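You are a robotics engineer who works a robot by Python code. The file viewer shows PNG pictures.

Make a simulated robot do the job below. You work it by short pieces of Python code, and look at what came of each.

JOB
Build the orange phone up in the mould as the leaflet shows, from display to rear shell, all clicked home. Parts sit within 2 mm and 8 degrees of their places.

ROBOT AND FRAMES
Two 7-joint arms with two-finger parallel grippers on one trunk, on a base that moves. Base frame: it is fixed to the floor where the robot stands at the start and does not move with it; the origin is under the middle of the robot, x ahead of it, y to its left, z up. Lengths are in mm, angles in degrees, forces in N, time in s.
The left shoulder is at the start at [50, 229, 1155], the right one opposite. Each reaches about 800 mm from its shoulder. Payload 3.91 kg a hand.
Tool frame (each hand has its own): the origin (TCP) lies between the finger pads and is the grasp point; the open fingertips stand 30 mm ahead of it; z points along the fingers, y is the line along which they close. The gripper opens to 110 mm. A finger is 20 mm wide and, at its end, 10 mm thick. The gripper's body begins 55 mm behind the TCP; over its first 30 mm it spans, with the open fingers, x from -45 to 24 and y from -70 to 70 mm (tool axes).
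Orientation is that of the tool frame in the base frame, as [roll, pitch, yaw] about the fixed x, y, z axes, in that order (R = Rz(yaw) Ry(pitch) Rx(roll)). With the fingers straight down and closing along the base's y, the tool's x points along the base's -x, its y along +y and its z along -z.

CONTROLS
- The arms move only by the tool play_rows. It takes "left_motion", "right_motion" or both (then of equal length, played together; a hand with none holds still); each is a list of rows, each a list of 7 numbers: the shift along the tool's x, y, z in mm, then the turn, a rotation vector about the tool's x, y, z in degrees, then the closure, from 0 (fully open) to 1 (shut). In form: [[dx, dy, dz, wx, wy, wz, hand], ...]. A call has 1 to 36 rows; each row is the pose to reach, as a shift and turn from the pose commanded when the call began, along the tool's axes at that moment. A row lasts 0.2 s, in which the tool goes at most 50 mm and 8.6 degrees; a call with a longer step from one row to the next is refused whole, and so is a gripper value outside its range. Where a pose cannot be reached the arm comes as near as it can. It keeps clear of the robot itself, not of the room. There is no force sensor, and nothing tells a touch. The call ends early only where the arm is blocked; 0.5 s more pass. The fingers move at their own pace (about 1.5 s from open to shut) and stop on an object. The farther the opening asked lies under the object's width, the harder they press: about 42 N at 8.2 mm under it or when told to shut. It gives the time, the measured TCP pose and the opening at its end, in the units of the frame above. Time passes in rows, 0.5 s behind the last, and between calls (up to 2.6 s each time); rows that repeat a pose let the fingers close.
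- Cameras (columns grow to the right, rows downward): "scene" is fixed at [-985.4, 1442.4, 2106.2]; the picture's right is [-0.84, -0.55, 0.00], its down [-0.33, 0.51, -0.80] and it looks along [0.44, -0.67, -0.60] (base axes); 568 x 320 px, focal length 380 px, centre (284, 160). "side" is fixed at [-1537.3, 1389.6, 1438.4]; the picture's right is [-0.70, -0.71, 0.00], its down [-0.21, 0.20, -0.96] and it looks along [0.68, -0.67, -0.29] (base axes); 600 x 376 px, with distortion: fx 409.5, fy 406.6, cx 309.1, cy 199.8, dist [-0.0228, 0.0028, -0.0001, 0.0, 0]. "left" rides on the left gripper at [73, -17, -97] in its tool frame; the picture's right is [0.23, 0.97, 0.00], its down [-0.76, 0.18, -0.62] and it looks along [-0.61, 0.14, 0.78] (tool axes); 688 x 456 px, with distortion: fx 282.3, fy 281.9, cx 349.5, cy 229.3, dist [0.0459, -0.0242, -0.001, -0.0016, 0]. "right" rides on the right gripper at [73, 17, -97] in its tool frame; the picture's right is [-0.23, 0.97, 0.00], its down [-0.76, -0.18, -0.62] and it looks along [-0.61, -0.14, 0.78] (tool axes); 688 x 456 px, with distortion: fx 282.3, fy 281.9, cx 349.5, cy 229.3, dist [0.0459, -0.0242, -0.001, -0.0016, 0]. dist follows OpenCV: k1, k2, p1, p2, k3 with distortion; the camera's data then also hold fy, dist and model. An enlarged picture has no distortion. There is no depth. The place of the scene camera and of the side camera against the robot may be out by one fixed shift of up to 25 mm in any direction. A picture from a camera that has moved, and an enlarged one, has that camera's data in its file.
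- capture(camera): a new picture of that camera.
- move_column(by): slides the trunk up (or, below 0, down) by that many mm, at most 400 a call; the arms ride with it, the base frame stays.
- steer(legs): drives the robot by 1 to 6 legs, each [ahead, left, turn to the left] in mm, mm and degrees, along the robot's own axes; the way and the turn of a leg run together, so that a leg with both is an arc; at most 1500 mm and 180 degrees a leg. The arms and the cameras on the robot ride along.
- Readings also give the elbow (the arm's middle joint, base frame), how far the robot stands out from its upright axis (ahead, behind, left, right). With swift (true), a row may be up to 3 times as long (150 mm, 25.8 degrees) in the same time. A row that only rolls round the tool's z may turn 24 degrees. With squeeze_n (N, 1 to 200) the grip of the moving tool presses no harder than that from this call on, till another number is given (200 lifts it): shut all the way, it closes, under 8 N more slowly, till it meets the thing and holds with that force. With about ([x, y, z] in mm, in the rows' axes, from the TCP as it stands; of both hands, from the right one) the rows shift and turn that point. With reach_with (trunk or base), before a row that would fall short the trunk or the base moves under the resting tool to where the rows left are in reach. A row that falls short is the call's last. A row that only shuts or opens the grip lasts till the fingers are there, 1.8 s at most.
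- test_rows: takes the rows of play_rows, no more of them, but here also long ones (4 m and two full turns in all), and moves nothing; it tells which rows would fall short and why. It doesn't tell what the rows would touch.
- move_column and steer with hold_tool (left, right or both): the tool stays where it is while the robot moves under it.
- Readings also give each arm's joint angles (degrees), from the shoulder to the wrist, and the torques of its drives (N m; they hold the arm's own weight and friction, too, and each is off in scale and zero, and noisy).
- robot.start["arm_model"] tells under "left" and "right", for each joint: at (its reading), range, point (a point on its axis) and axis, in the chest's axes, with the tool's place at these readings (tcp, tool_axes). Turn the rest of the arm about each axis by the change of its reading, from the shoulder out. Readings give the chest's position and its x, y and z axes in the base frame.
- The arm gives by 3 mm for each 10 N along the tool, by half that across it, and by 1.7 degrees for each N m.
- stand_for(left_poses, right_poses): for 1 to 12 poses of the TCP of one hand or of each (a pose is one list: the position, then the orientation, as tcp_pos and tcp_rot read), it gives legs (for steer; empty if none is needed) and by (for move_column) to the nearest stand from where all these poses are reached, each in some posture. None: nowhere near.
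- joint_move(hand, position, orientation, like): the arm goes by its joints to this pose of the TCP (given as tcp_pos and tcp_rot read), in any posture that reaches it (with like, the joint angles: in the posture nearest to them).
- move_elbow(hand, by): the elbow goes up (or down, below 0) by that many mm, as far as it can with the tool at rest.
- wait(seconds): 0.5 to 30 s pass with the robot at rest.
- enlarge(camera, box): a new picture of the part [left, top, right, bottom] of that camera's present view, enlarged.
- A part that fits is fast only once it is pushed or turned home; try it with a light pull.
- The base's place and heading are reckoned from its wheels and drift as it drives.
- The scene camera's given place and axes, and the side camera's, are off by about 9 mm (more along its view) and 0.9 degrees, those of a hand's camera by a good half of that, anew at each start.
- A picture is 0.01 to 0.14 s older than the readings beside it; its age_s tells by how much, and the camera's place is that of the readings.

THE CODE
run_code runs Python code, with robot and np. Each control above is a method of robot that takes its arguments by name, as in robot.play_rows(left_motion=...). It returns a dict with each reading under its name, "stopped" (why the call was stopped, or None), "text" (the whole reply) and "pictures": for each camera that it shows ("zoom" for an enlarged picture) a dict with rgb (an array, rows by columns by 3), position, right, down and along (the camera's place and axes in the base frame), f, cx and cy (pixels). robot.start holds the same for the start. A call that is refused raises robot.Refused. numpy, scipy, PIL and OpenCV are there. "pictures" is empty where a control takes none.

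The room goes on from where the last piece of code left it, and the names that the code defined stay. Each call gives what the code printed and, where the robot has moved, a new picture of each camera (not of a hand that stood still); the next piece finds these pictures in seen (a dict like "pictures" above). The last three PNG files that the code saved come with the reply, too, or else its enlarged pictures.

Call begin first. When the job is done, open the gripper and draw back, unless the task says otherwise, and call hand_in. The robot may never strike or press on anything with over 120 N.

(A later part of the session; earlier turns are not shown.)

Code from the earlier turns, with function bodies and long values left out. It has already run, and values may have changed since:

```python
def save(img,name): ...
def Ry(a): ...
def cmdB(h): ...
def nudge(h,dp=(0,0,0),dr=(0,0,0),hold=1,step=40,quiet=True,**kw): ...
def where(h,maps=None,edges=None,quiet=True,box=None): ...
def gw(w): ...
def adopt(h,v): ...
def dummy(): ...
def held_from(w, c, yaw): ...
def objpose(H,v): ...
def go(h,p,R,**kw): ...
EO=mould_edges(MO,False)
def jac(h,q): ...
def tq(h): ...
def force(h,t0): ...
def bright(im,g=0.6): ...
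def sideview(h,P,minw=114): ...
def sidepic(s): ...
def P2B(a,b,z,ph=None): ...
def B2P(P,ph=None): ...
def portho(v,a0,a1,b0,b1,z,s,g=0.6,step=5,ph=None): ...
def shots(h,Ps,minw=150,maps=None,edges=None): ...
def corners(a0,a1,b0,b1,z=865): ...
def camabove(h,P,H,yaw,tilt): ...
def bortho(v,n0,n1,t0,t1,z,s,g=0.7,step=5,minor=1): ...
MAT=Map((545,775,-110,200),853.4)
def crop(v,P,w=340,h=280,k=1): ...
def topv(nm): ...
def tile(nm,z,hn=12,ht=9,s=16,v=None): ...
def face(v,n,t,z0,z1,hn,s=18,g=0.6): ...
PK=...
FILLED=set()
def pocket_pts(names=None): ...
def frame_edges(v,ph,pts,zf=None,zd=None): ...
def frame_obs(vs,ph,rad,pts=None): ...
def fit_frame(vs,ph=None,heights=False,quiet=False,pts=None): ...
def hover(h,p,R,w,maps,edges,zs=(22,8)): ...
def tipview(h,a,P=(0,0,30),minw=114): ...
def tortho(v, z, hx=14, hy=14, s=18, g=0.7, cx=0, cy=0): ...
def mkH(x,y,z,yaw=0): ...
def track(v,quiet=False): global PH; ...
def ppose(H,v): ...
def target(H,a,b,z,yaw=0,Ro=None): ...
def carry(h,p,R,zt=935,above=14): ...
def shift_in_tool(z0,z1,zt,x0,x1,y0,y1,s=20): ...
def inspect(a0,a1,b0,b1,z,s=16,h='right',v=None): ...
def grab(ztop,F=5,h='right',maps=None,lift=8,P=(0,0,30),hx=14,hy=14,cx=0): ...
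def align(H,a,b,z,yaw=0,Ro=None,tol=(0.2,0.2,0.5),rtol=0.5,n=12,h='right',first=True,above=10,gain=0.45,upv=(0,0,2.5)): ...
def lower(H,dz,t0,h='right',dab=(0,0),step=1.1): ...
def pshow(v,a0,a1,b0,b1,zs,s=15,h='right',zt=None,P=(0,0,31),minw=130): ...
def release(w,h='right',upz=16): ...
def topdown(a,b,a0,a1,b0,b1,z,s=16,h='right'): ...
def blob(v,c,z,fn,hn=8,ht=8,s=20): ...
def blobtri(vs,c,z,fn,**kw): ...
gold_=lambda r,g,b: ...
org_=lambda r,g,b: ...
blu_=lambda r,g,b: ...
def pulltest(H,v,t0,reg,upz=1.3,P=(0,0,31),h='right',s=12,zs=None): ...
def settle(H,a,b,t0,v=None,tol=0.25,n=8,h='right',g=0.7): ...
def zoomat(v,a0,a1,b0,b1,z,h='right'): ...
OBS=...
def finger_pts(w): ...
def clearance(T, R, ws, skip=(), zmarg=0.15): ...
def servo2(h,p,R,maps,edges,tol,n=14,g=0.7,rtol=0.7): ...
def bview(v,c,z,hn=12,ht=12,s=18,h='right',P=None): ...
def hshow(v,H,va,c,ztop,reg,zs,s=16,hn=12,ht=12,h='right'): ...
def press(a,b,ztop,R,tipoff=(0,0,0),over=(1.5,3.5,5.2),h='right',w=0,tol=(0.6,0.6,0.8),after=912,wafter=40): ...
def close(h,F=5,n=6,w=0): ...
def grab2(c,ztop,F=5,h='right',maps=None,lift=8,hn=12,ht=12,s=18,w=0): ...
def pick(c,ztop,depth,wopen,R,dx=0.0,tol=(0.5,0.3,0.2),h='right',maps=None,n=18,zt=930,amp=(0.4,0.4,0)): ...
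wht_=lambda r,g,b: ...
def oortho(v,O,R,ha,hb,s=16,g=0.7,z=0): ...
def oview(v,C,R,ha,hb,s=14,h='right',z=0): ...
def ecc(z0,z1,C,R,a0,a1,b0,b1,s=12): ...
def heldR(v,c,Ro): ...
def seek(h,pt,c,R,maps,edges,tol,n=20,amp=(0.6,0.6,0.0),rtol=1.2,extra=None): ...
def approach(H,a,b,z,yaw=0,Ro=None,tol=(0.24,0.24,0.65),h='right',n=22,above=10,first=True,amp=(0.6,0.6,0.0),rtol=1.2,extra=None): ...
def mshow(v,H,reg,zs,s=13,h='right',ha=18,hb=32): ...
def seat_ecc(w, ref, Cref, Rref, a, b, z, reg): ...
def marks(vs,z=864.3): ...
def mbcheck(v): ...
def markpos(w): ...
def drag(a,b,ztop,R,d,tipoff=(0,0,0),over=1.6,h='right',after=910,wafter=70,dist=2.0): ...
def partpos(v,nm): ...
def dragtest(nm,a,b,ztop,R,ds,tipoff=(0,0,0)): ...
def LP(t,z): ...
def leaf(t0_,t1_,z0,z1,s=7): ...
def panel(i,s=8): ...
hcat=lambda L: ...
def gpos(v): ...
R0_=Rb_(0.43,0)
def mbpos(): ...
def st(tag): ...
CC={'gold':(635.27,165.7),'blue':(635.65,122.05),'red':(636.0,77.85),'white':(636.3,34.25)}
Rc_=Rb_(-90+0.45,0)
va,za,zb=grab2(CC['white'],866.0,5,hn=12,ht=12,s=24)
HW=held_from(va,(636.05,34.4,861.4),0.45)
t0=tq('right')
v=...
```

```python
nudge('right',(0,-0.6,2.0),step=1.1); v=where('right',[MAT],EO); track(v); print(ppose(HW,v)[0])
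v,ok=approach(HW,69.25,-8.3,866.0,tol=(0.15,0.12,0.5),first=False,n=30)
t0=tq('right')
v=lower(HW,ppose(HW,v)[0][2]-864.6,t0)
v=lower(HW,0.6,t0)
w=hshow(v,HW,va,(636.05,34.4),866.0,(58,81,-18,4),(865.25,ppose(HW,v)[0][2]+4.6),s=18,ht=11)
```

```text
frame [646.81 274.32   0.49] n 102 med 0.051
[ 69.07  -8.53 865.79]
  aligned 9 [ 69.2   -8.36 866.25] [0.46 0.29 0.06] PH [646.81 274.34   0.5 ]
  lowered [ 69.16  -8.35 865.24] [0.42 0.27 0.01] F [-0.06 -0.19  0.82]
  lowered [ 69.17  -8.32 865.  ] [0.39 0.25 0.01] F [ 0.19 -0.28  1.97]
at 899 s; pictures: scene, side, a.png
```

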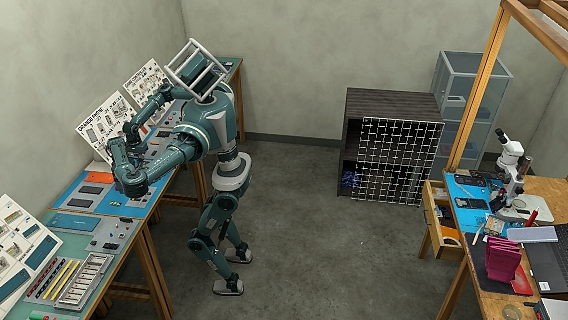

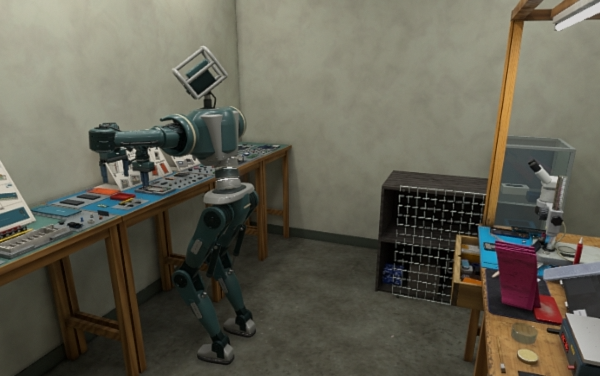

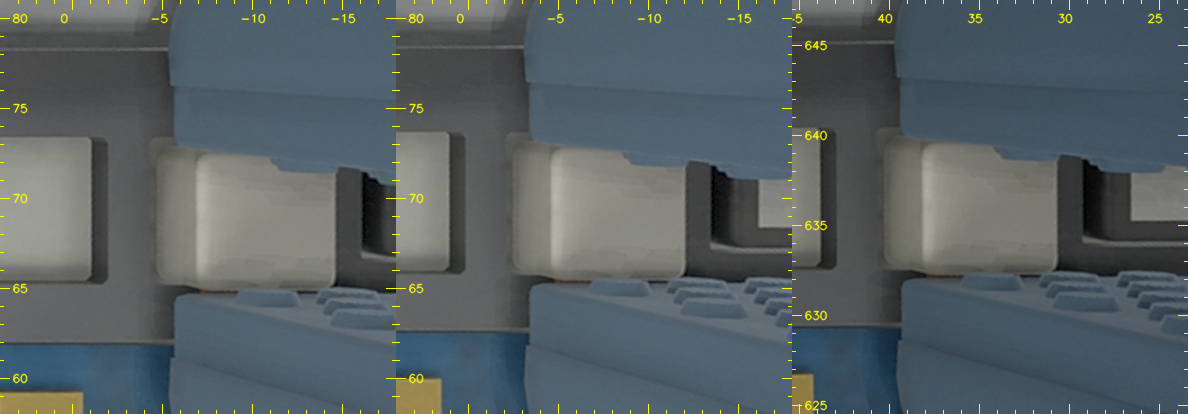

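```python
nudge('right',(0,0,5),step=1.5); nudge('right',(0,33.3,0),step=8)
v,ok=approach(HW,69.25,25,866.2,tol=(0.5,0.7,0.6),first=False,n=6)
t0=tq('right')
for k_ in range(5):
    v=lower(HW,0.65,t0)
    if force('right',t0)[2]>1.5: break
nudge('right',(0,0,6),step=1.5); dummy()
```

```text
aligned 2 [ 69.12  25.05 866.5 ] [-0.45 -0.3   0.04] PH [646.79 274.38   0.52]
  lowered [ 69.24  24.38 865.91] [-0.52 -0.32  0.04] F [ 0.1  -0.29 -0.79]
  lowered [ 69.28  25.46 865.18] [-0.5  -0.35  0.01] F [ 0.19 -0.4   0.61]
  lowered [ 69.26  25.5  865.12] [-0.5  -0.35  0.  ] F [-0.75 -1.35  3.24]
at 905 s; pictures: scene, right, side
```

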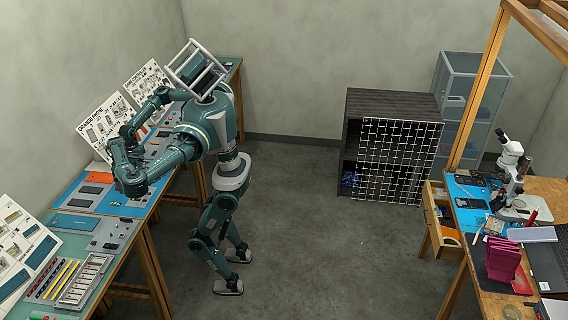

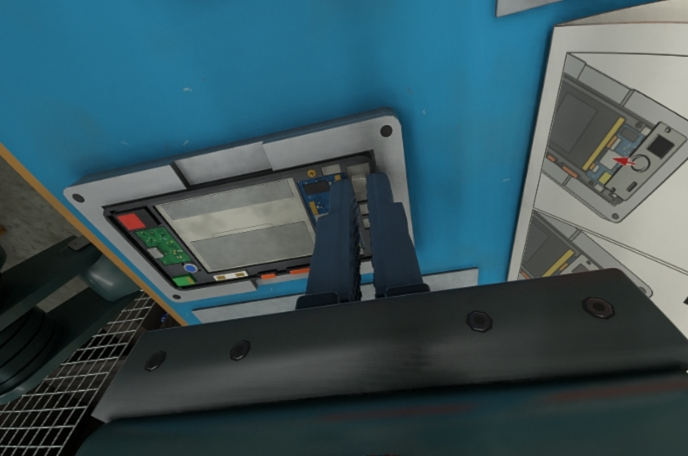

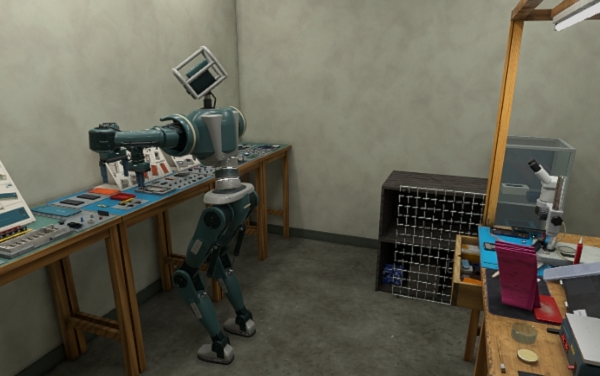

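```python
nudge('right',(0,-33.3,0),step=8)
Ro4=Ry(-4); print(Ro4[:,0])
p,R=target(HW,69.25,-8.5,867.2,Ro=Ro4); go('right',p,R,step=3,hold=1,quiet=True)
v,ok=approach(HW,69.25,-8.5,866.3,Ro=Ro4,tol=(0.2,0.2,0.5),first=False,n=30)
t0=tq('right')
def sink(H,t0,zmin,F=1.2,n=5,d=0.65):
    for k_ in range(n):
        v=lower(H,d,t0)
        if force('right',t0)[2]>F or ppose(H,v)[0][2]<zmin: break
    return v
v=sink(HW,t0,864.3)
w=hshow(v,HW,va,(636.05,34.4),866.0,(58,81,-18,4),(865.25,ppose(HW,v)[0][2]+4.6),s=18,ht=11)
```

```text
[1.   0.   0.07]
  aligned 12 [ 69.28  -8.43 866.12] [ 0.41 -4.09  0.07] PH [646.76 274.31   0.48]
  lowered [ 69.3   -8.45 866.13] [ 0.41 -4.09  0.07] F [ 0.31 -0.3   0.05]
  lowered [ 69.33  -8.33 865.31] [ 0.43 -4.16  0.11] F [ 0.08 -0.52  0.44]
  lowered [ 69.25  -8.35 865.22] [ 0.42 -4.15  0.11] F [ 0.25 -0.18  0.35]
  lowered [ 70.14  -8.2  864.64] [ 0.44 -4.16  0.11] F [-0.08 -0.5   1.45]
at 916 s; pictures: scene, right, side, a.png
```

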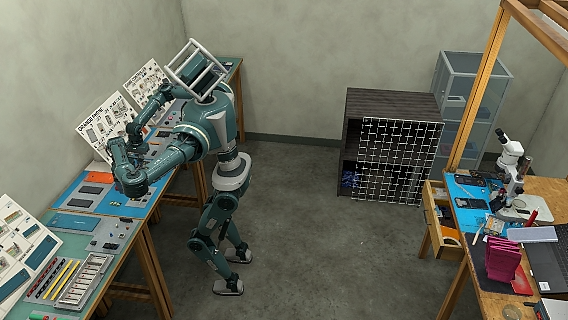

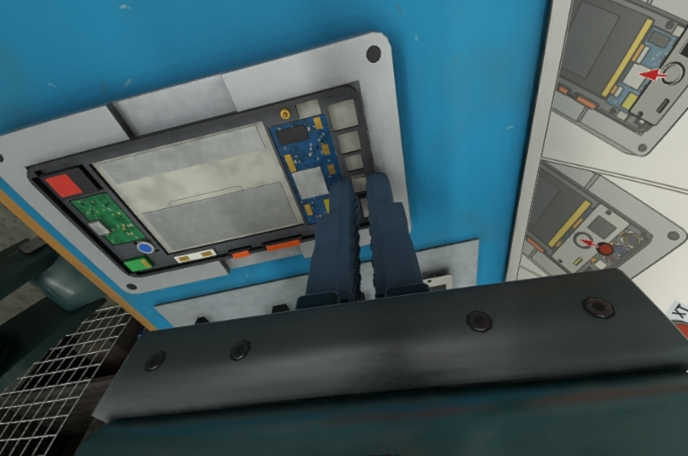

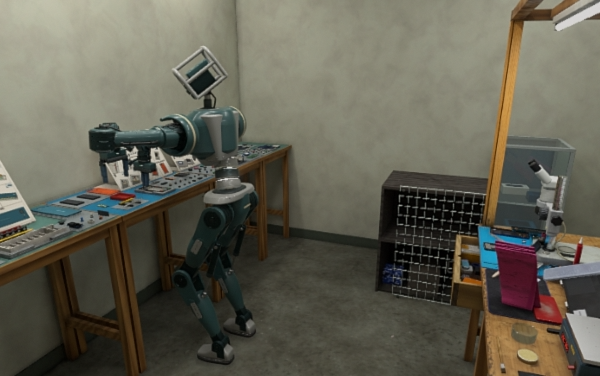

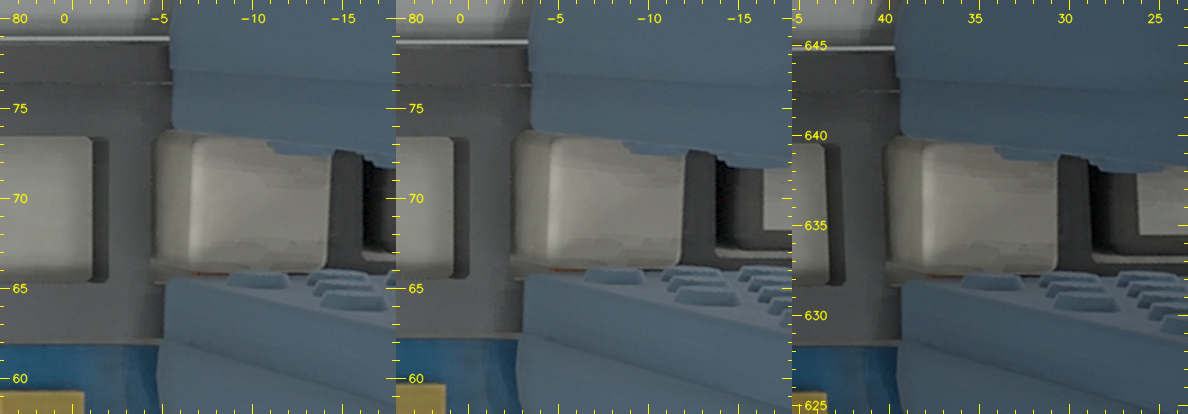

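```python
track(v); print(ppose(HW,v)[0])
v=lower(HW,-0.3,t0,dab=(-0.7,-0.15)); track(v); print(ppose(HW,v)[0])
w=hshow(v,HW,va,(636.05,34.4),866.0,(58,81,-18,4),(865.25,ppose(HW,v)[0][2]+4.6),s=18,ht=11)
save(bortho(za,636.05-11.5,636.05+11.5,34.4-11,34.4+11,866,18),'b.png')
```

```text
frame [646.86 274.31   0.51] n 96 med 0.038
[ 70.05  -8.23 864.64]
  lowered [ 69.    -8.24 864.69] [ 0.38 -4.14  0.07] F [0.12 0.24 0.64]
  frame [646.69 274.31   0.45] n 97 med 0.059
[ 69.18  -8.16 864.69]
at 916 s; pictures: scene, side, a.png, b.png
```

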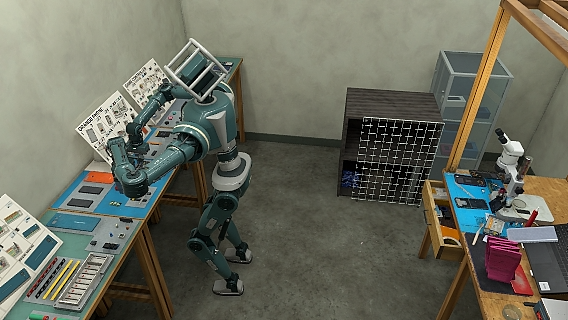

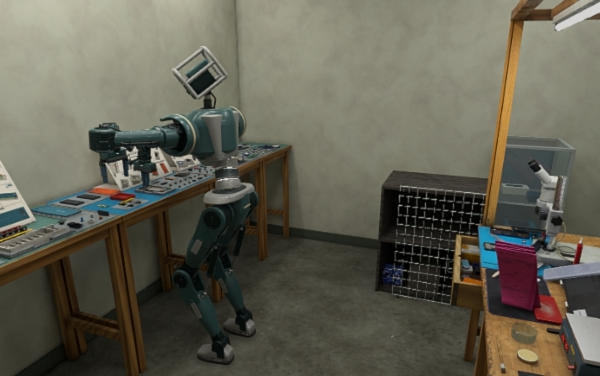

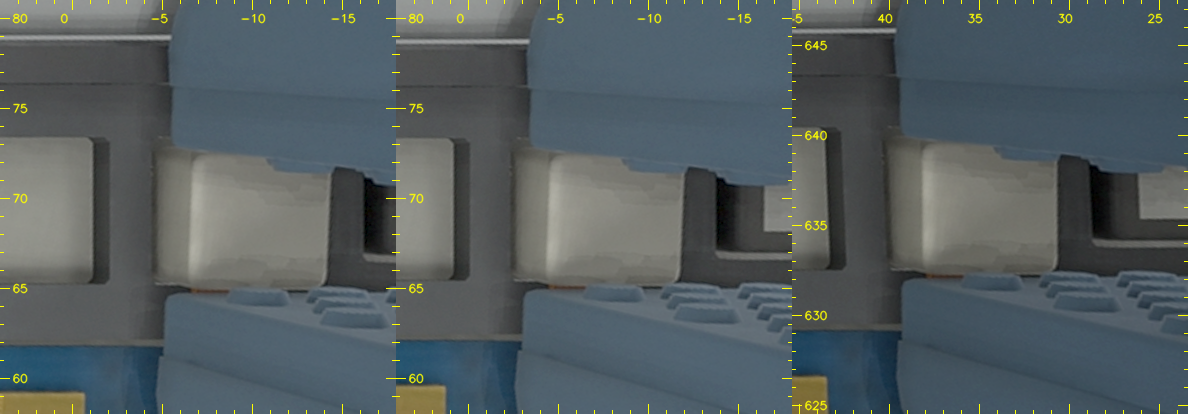

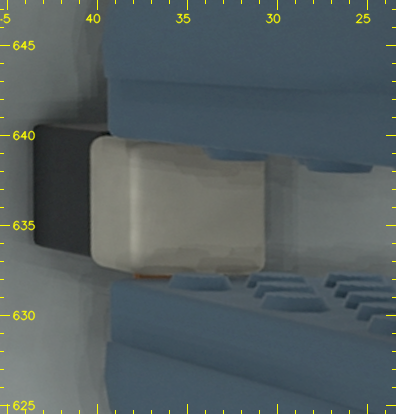

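```python
release(11.5)
v=where('right',[MAT],EO); FILLED.add('white'); track(v)
w=zoomat(v,52,80,-20,4,866)
save(np.hstack([portho(w,52,80,-20,4,z_,20) for z_ in (865.25,866.5,867.87)]),'a.png')
```

```text
frame [647.51 274.14   0.53] n 104 med 0.047
at 918 s; pictures: scene, right, side, a.png
```

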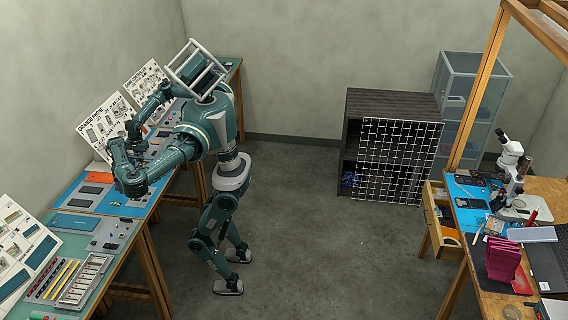

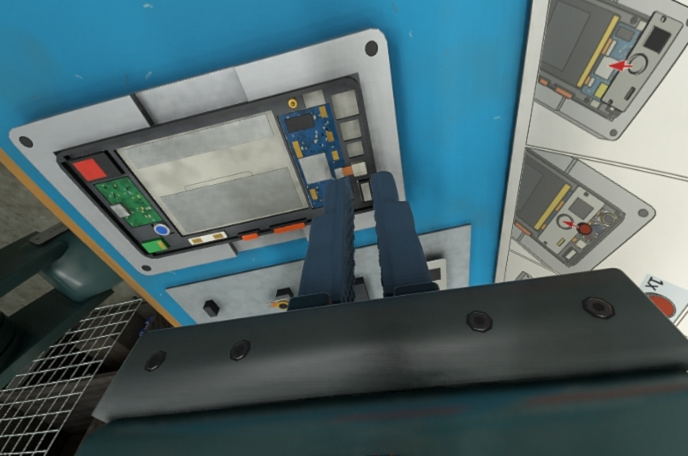

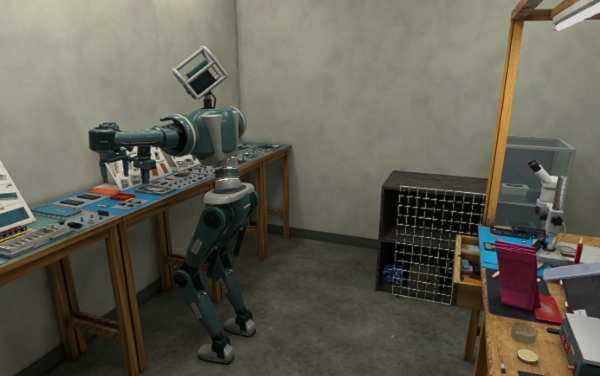

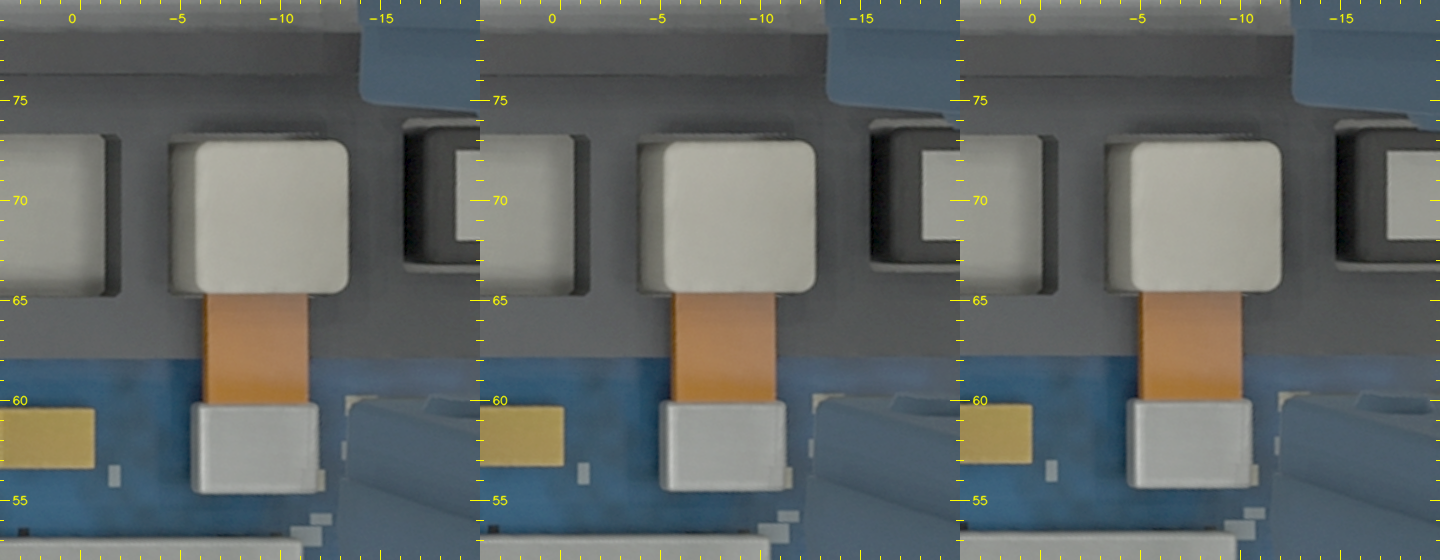

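```python
go('right',cmdB('right')[0]+[0,0,14],cmdB('right')[1],quiet=True)
go('right',P2B(60,-8.5,930),R0_,quiet=True)
def campos(v,nm):
    a,b=PK[nm][:2]; z={'white':867.87}.get(nm,869.4)
    fn={'white':lambda r,g,b:(r>0.5*(np.percentile(r,80)+np.percentile(r,8))),'red':lambda r,g,b:(r>1.6*g),'blue':lambda r,g,b:(b>1.5*r),'gold':lambda r,g,b:(r>1.5*b)&(g>1.25*b)}[nm]
    hh=PK[nm][2]/2+0.3
    w=zoomat(v,a-8,a+8,b-10,b+10,z); r_=blob(w,P2B(a,b,0)[:2],z,fn,hn=hh,ht=hh); return np.r_[B2P(r_[0])[:2],r_[1]]
v=press(64.8,-8.5,867.87,R0_,wafter=50); print(campos(v,'white'))
for d in ((0,1),(0,-1)):
    d=np.array(d,float); v=drag(64.6,-8.5-0.8*d[1],867.87,R0_,d,after=912,wafter=50,dist=1.8,over=1.3); print(d,campos(v,'white'),markpos(zoomat(v,32,66,-35,35,864.3)))
save(inspect(50,80,-34,34,866.5,s=18,v=v),'a.png')
```

```text
press 1.5 [ 64.74  -8.72 867.85] F [-0.2   0.27  2.99]
  press 3.5 [ 64.74  -8.7  867.75] F [-1.19 -1.26  8.63]
  press 5.2 [ 64.76  -8.69 867.71] F [-1.4  -1.71 10.26]
  frame [647.38 274.06   0.55] n 55 med 0.011
[69.23 -8.5  55.55]
  dragged [ 65.56  -9.2  868.22] F [ 0.3  -1.43  2.28]
  frame [647.37 274.16   0.53] n 56 med 0.011
[0. 1.] [69.22 -8.51 55.62] [ 49.99  11.3   44.4  -24.59]
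  dragged [ 64.57  -8.47 868.17] F [-0.73  1.49  4.63]
  frame [647.42 273.43   0.48] n 51 med 0.010
[ 0. -1.] [69.23 -8.52 55.64] [ 49.99  11.29  44.4  -24.6 ]
at 949 s; pictures: scene, right, side, a.png
```

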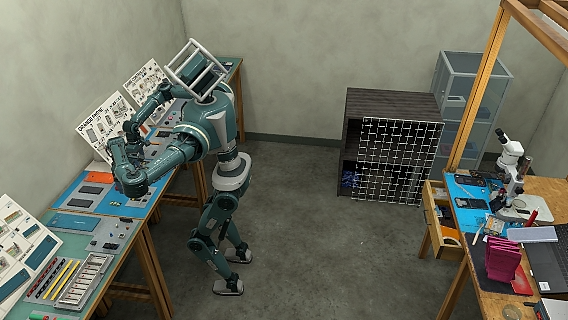

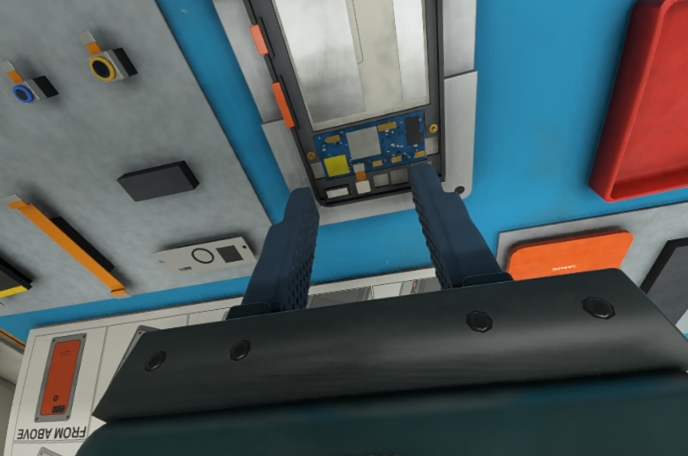

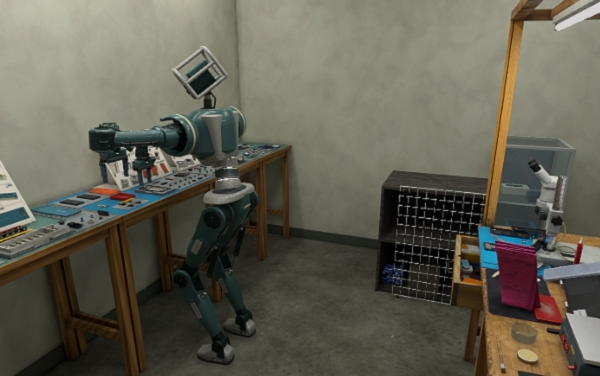

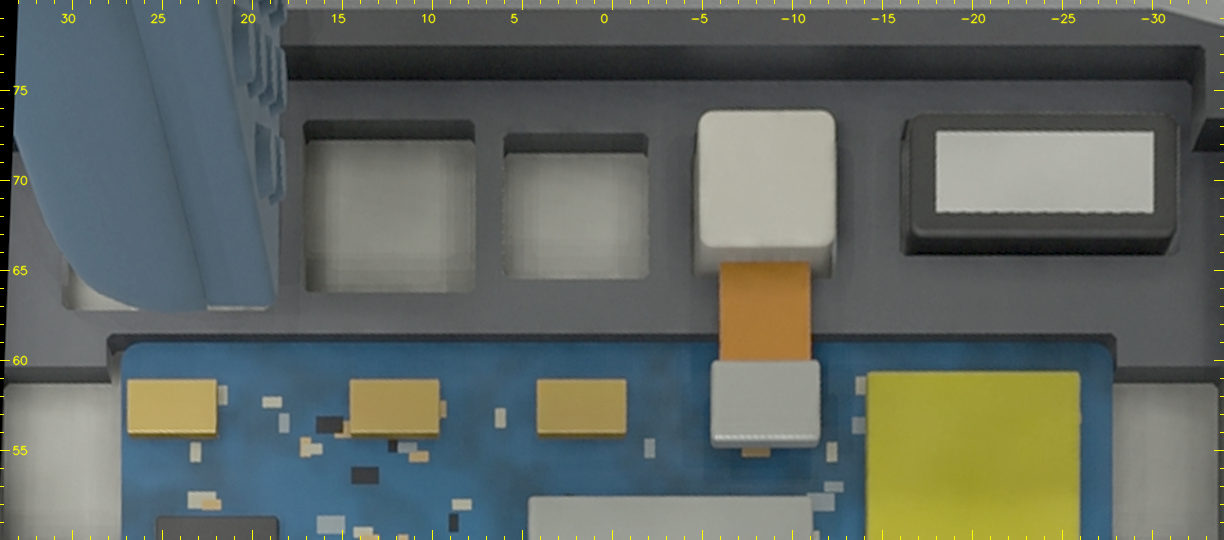

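```python
OBS['white']=(65.5,73,-12.25,-4.75,867.87)
def pickcam(nm,depth=0.55):
    wd=PK[nm][2]-0.7
    p0,R0=cmdB('right'); go('right',(p0[0],p0[1],945),R0,step=15,quiet=True)
    go('right',(640,CC[nm][1],945),Rc_,g=gw(wd+5.5),quiet=True)
    v=pick(CC[nm],866.0,depth,wd+5.5,Rc_,dx={'red':5.5,'blue':5,'gold':4}[nm],tol=(0.3,0.6,0.17),n=26)
    return v
v=pickcam('red')
w,im=bview(v,CC['red'],866.0,12,12,22); save(im,'a.png')
```

```text
hover [635.42  72.77 901.34] e [ 0.48 -0.42  0.06] [-0.1   0.16  0.23] w 13.8
  at 1 [635.79  72.27 895.5 ] e [ 0.04  0.05 -0.1 ] [-0.07  0.19 -0.31] depth 0.45
at 957 s; pictures: scene, right, side, a.png
```

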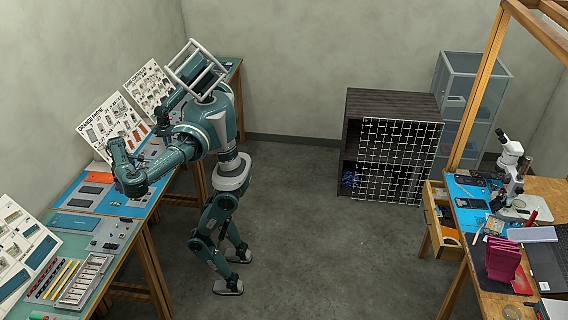

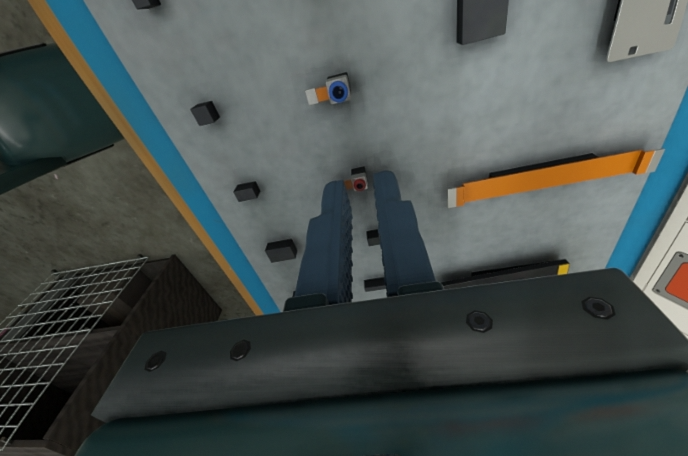

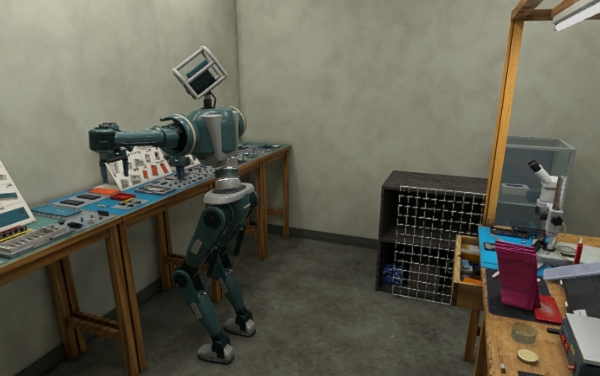

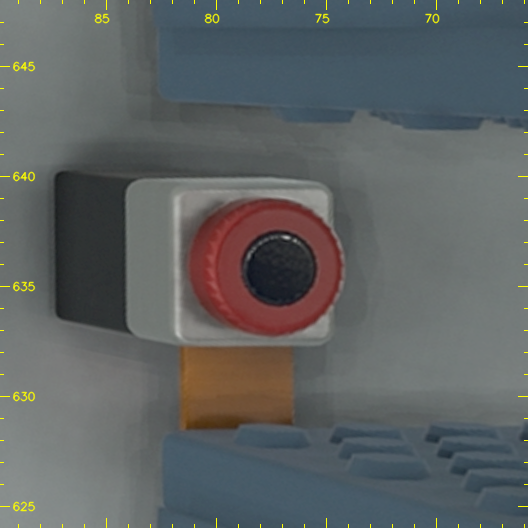

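```python
va,za,zb=grab2(CC['red'],866.0,5,hn=10,ht=10,s=28)
```

```text
closed w 5.6
  closed at [635.71  72.28 895.71] w 5.6
at 960 s; pictures: scene, right, side, a.png
```

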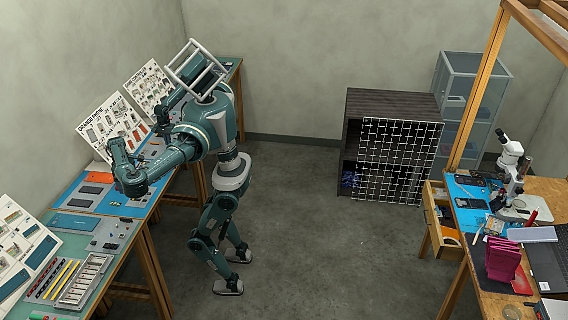

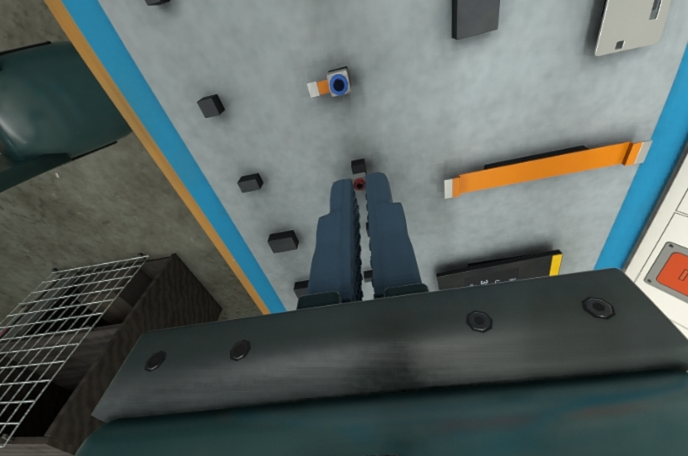

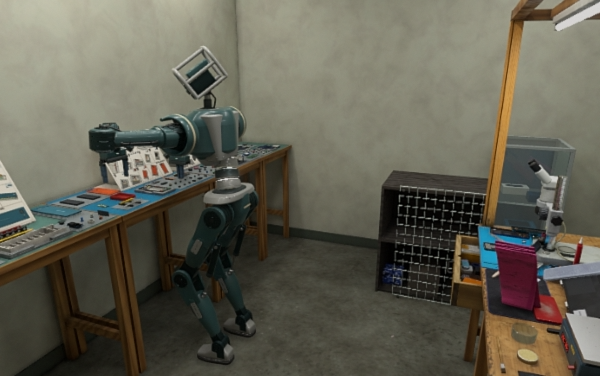

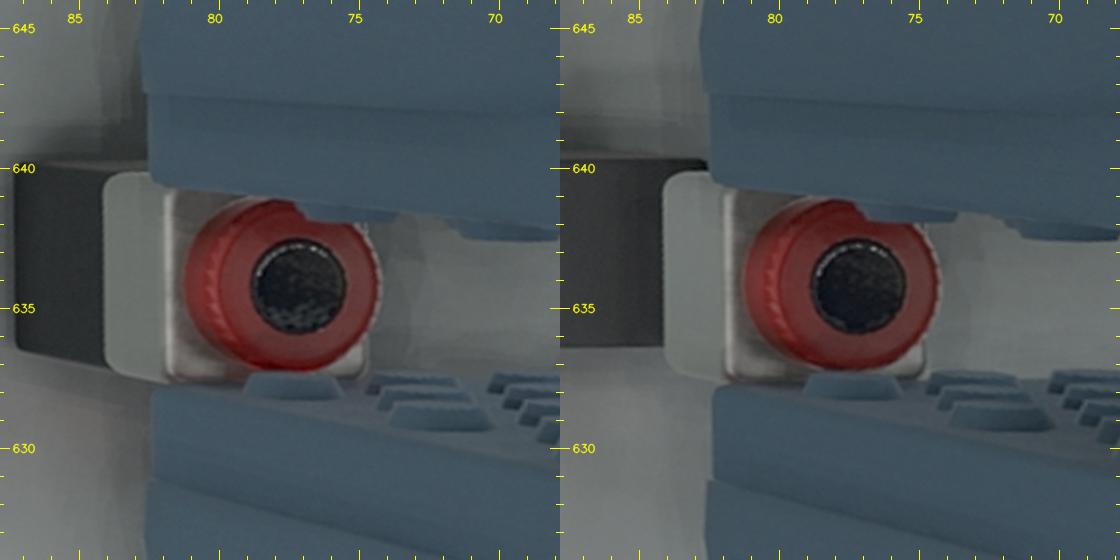

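```python
cR=(636.0,78.22); HR=held_from(va,(*cR,861.4),0.45); print(HR[0])
v,ok=approach(HR,69.25,2.0,866.3,Ro=Ro4,tol=(0.2,0.2,0.5),n=30)
t0=tq('right')
w=hshow(v,HR,va,cR,866.0,(58,81,-8,14),(865.25,ppose(HR,v)[0][2]+4.6),s=18,ht=11)
```

```text
[ 5.89  0.24 34.32]
  frame [647.49 273.51   0.46] n 105 med 0.053
  not within tol [[ 0.39  0.67 -0.71 -0.28 -0.57 -0.18 -0.08 -0.01 -0.39 -0.29 -0.08 -0.21 -0.1   0.01  0.34  0.5   0.31  0.41 -0.63  0.33  0.24 -0.   -0.13 -0.29  0.25 -0.11
  -0.01 -0.33 -0.15 -0.32 -0.47]
 [ 0.51 -0.64  0.49  0.14  0.09  0.19  0.14 -0.25  0.11  0.21 -0.32 -0.2   0.08 -0.22  0.27 -0.1  -0.05 -0.05 -0.12  0.24 -0.41  0.3   0.28  0.53  0.28 -0.51
  -0.28  0.26 -0.21  0.01  0.27]
 [-1.34 -0.31 -0.27 -0.31 -0.41  0.59  0.55  0.74 -0.49 -0.51 -0.33 -0.39  0.54  0.72  0.59 -0.03  0.03 -0.03  0.19  0.03  0.05 -0.2  -0.13 -0.16 -0.02 -0.27
  -0.22 -0.27 -0.23 -0.21 -0.37]
 [-0.35  0.15  0.2   0.17  0.18  0.17 -0.32  0.08  0.12 -0.34  0.08  0.06  0.1   0.07  0.14  0.08  0.1  -0.39 -0.36  0.13 -0.14 -0.09 -0.11 -0.08 -0.13 -0.11
  -0.14 -0.06  0.36  0.41 -0.08]]
  NOT aligned 30 [ 69.68   1.68 866.67] [ 0.15 -3.8   0.06] PH [647.53 273.54   0.48]
at 981 s; pictures: scene, right, side, a.png
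```

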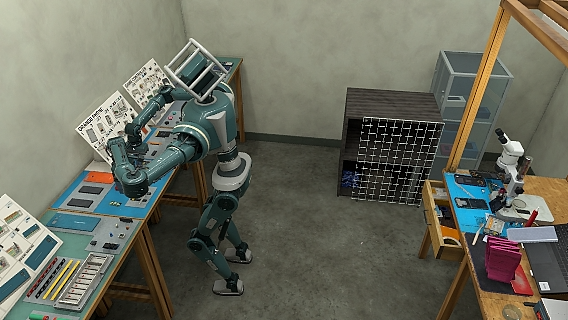

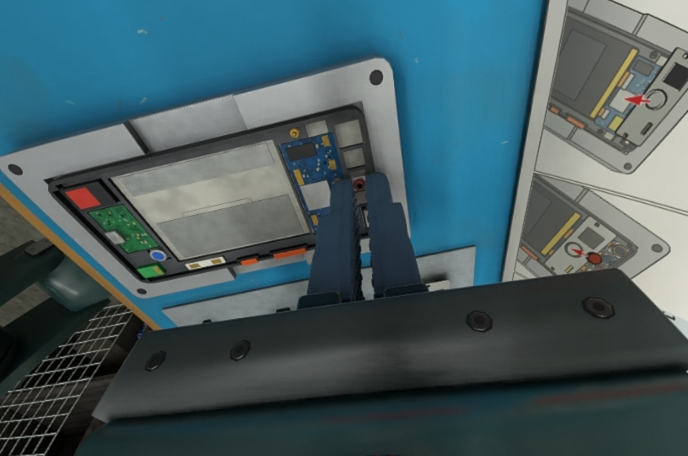

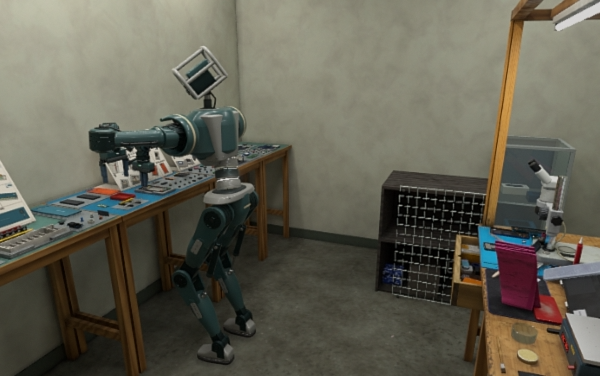

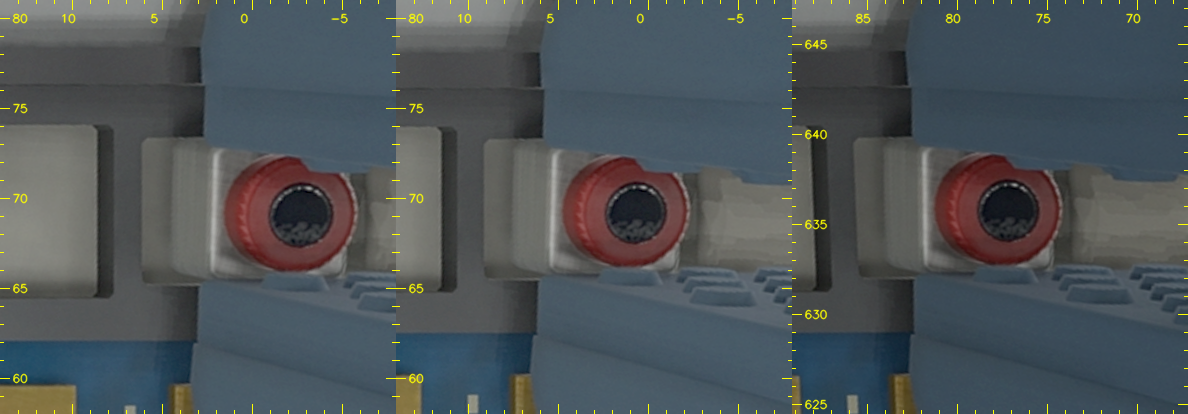

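```python
v,ok=approach(HR,69.25,2.0,866.3,Ro=Ro4,tol=(0.22,0.22,0.8),n=30,first=False)
t0=tq('right')
if ok:
    v=lower(HR,ppose(HR,v)[0][2]-864.6,t0)
    track(v)
w=hshow(v,HR,va,cR,866.0,(58,81,-8,14),(865.25,ppose(HR,v)[0][2]+4.6),s=18,ht=11)
```

```text
aligned 19 [ 69.45   2.02 866.33] [ 0.18 -3.71 -0.  ] PH [647.53 273.54   0.47]
  lowered [ 68.61   2.02 865.1 ] [ 0.2  -3.75 -0.  ] F [0.24 0.1  0.82]
  frame [647.26 273.56   0.46] n 99 med 0.039
at 992 s; pictures: scene, side, a.png
```

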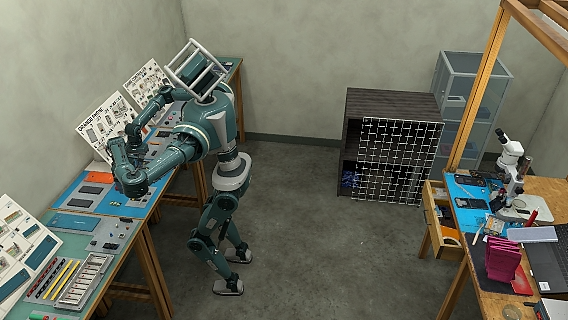

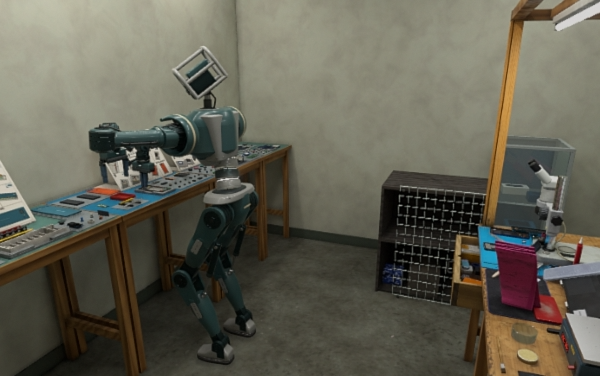

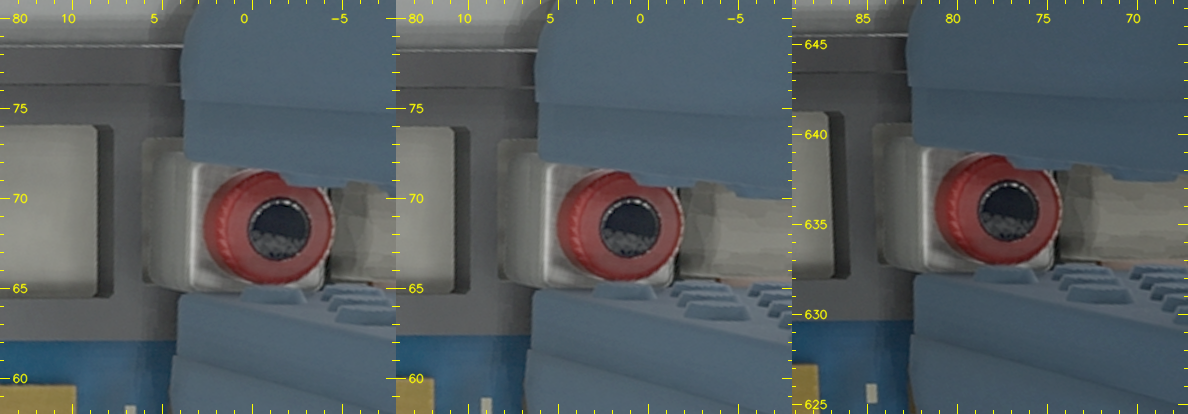

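```python
v=lower(HR,0.8,t0,dab=(0.25,0)); track(v); print(ppose(HR,v)[0])
w=hshow(v,HR,va,cR,866.0,(58,81,-8,14),(865.25,ppose(HR,v)[0][2]+4.6),s=18,ht=11)
```

```text
lowered [ 68.97   2.04 864.33] [ 0.17 -3.73 -0.  ] F [0.44 0.16 1.26]
  frame [646.92 273.56   0.49] n 98 med 0.038
[ 69.31   1.99 864.33]
at 992 s; pictures: scene, side, a.png
```

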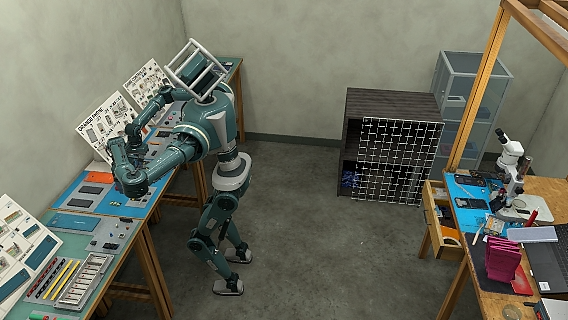

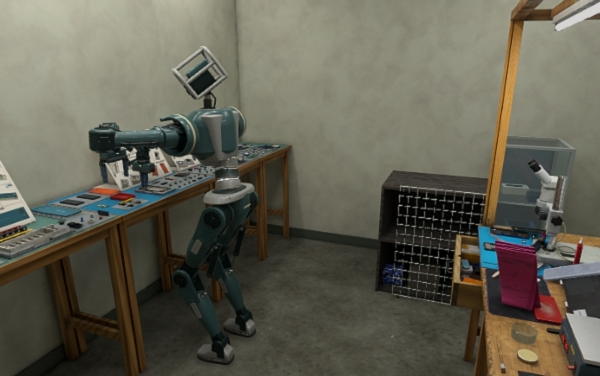

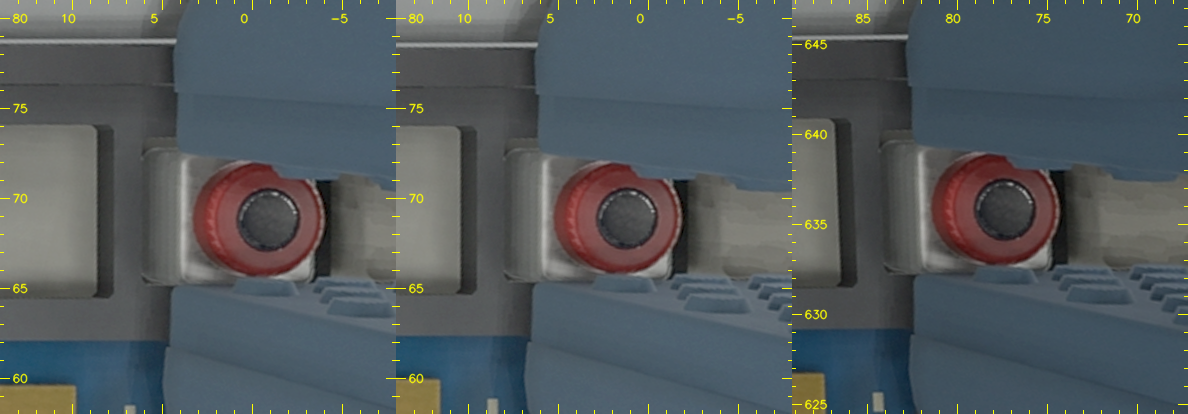

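```python
def camrelease(nm):
    a,b,sz,_=PK[nm]
    release(sz-0.7+4.2)
    v=where('right',[MAT],EO); FILLED.add(nm); track(v)
    w=zoomat(v,52,80,b-12,b+12,866)
    save(np.hstack([portho(w,52,80,b-12,b+12,z_,20) for z_ in (865.25,867.87,869.4)]),'a.png'); return v
v=camrelease('red')
```

```text
frame [646.75 273.54   0.46] n 104 med 0.057
at 994 s; pictures: scene, right, side, a.png
```

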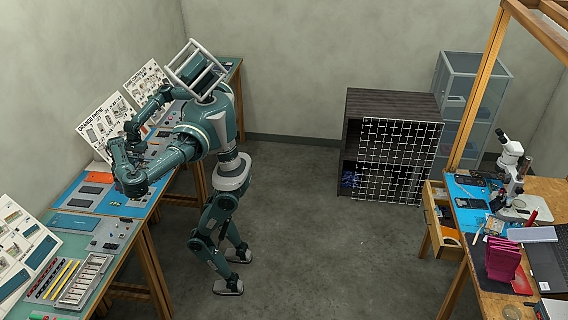

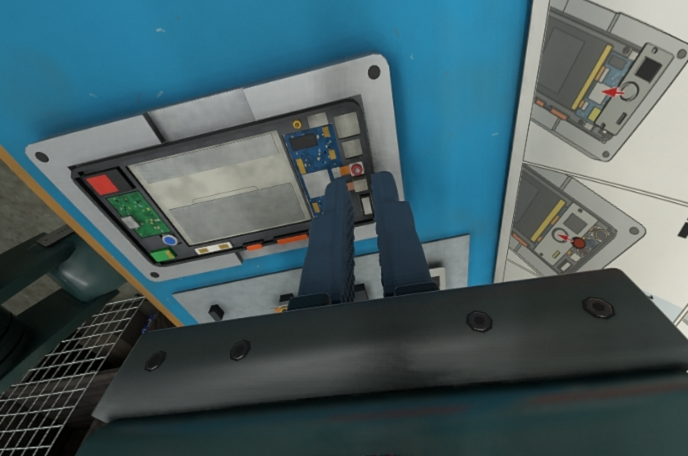

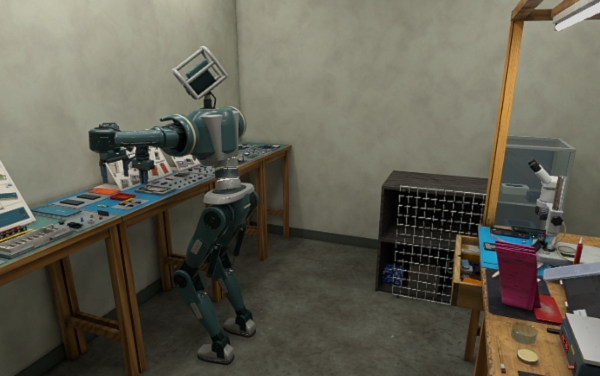

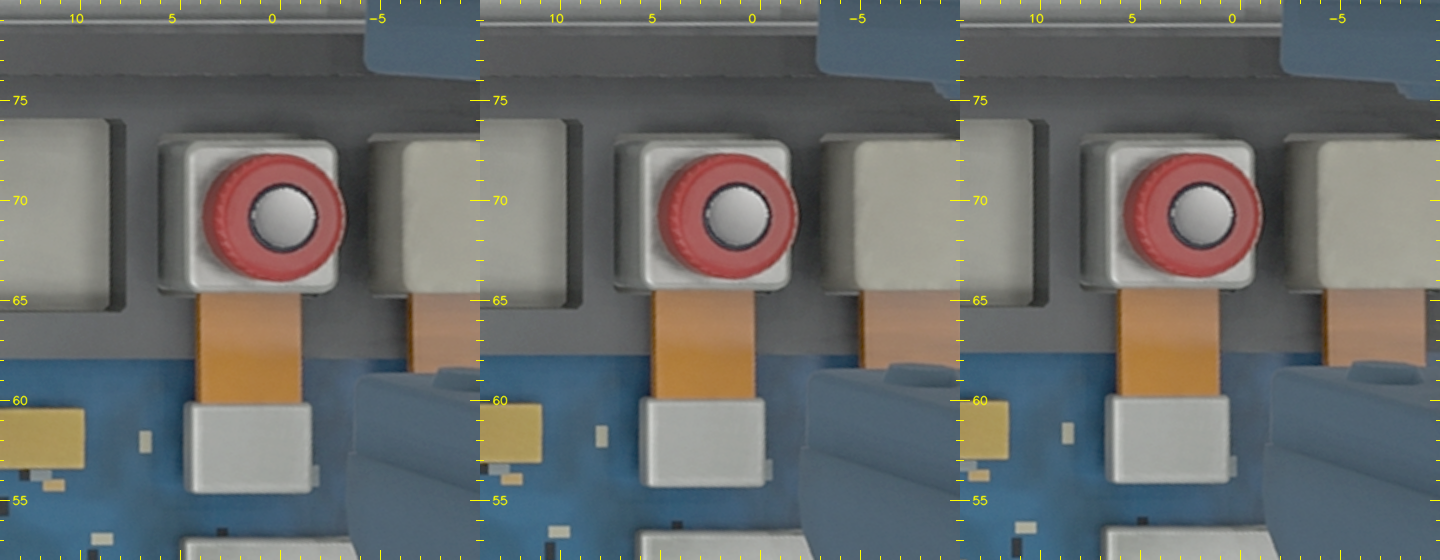

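```python
def campress(nm,boff):
    a,b,sz,_=PK[nm]
    go('right',cmdB('right')[0]+[0,0,14],cmdB('right')[1],quiet=True)
    go('right',P2B(60,b+boff,930),R0_,quiet=True)
    aa=64.8 if nm!='gold' else 65.5
    v=press(aa,b+boff,869.6,R0_,wafter=70); print(campos(v,nm))
    for d in ((0,1),(0,-1)):
        d=np.array(d,float); v=drag(aa,b+boff+(0 if d[1]>0 else 1.2),869.8,R0_,d,after=912,wafter=70,dist=1.8,over=1.3); print(d,campos(v,nm))
    save(inspect(50,80,-34,34,866.5,s=18,v=v),'a.png'); return v
v=campress('red',4.5)
```

```text
press 1.5 [ 64.84   6.12 869.72] F [-0.15 -0.15  2.05]
  press 3.5 [ 64.86   6.2  869.52] F [-0.55 -0.89  6.38]
  press 5.2 [ 64.89   6.3  869.46] F [-0.76 -1.    7.8 ]
  frame [646.65 273.47   0.52] n 63 med 0.016
[68.69  2.12 27.16]
  dragged [ 65.     7.05 869.58] F [-0.07 -2.32  3.57]
  frame [646.77 273.83   0.8 ] n 64 med 0.015
[0. 1.] [68.66  2.12 27.14]
  dragged [ 64.81   6.87 869.68] F [0.21 1.62 2.07]
  frame [646.9  273.42   0.49] n 63 med 0.018
[ 0. -1.] [68.68  2.12 27.05]
at 1024 s; pictures: scene, right, side, a.png
```

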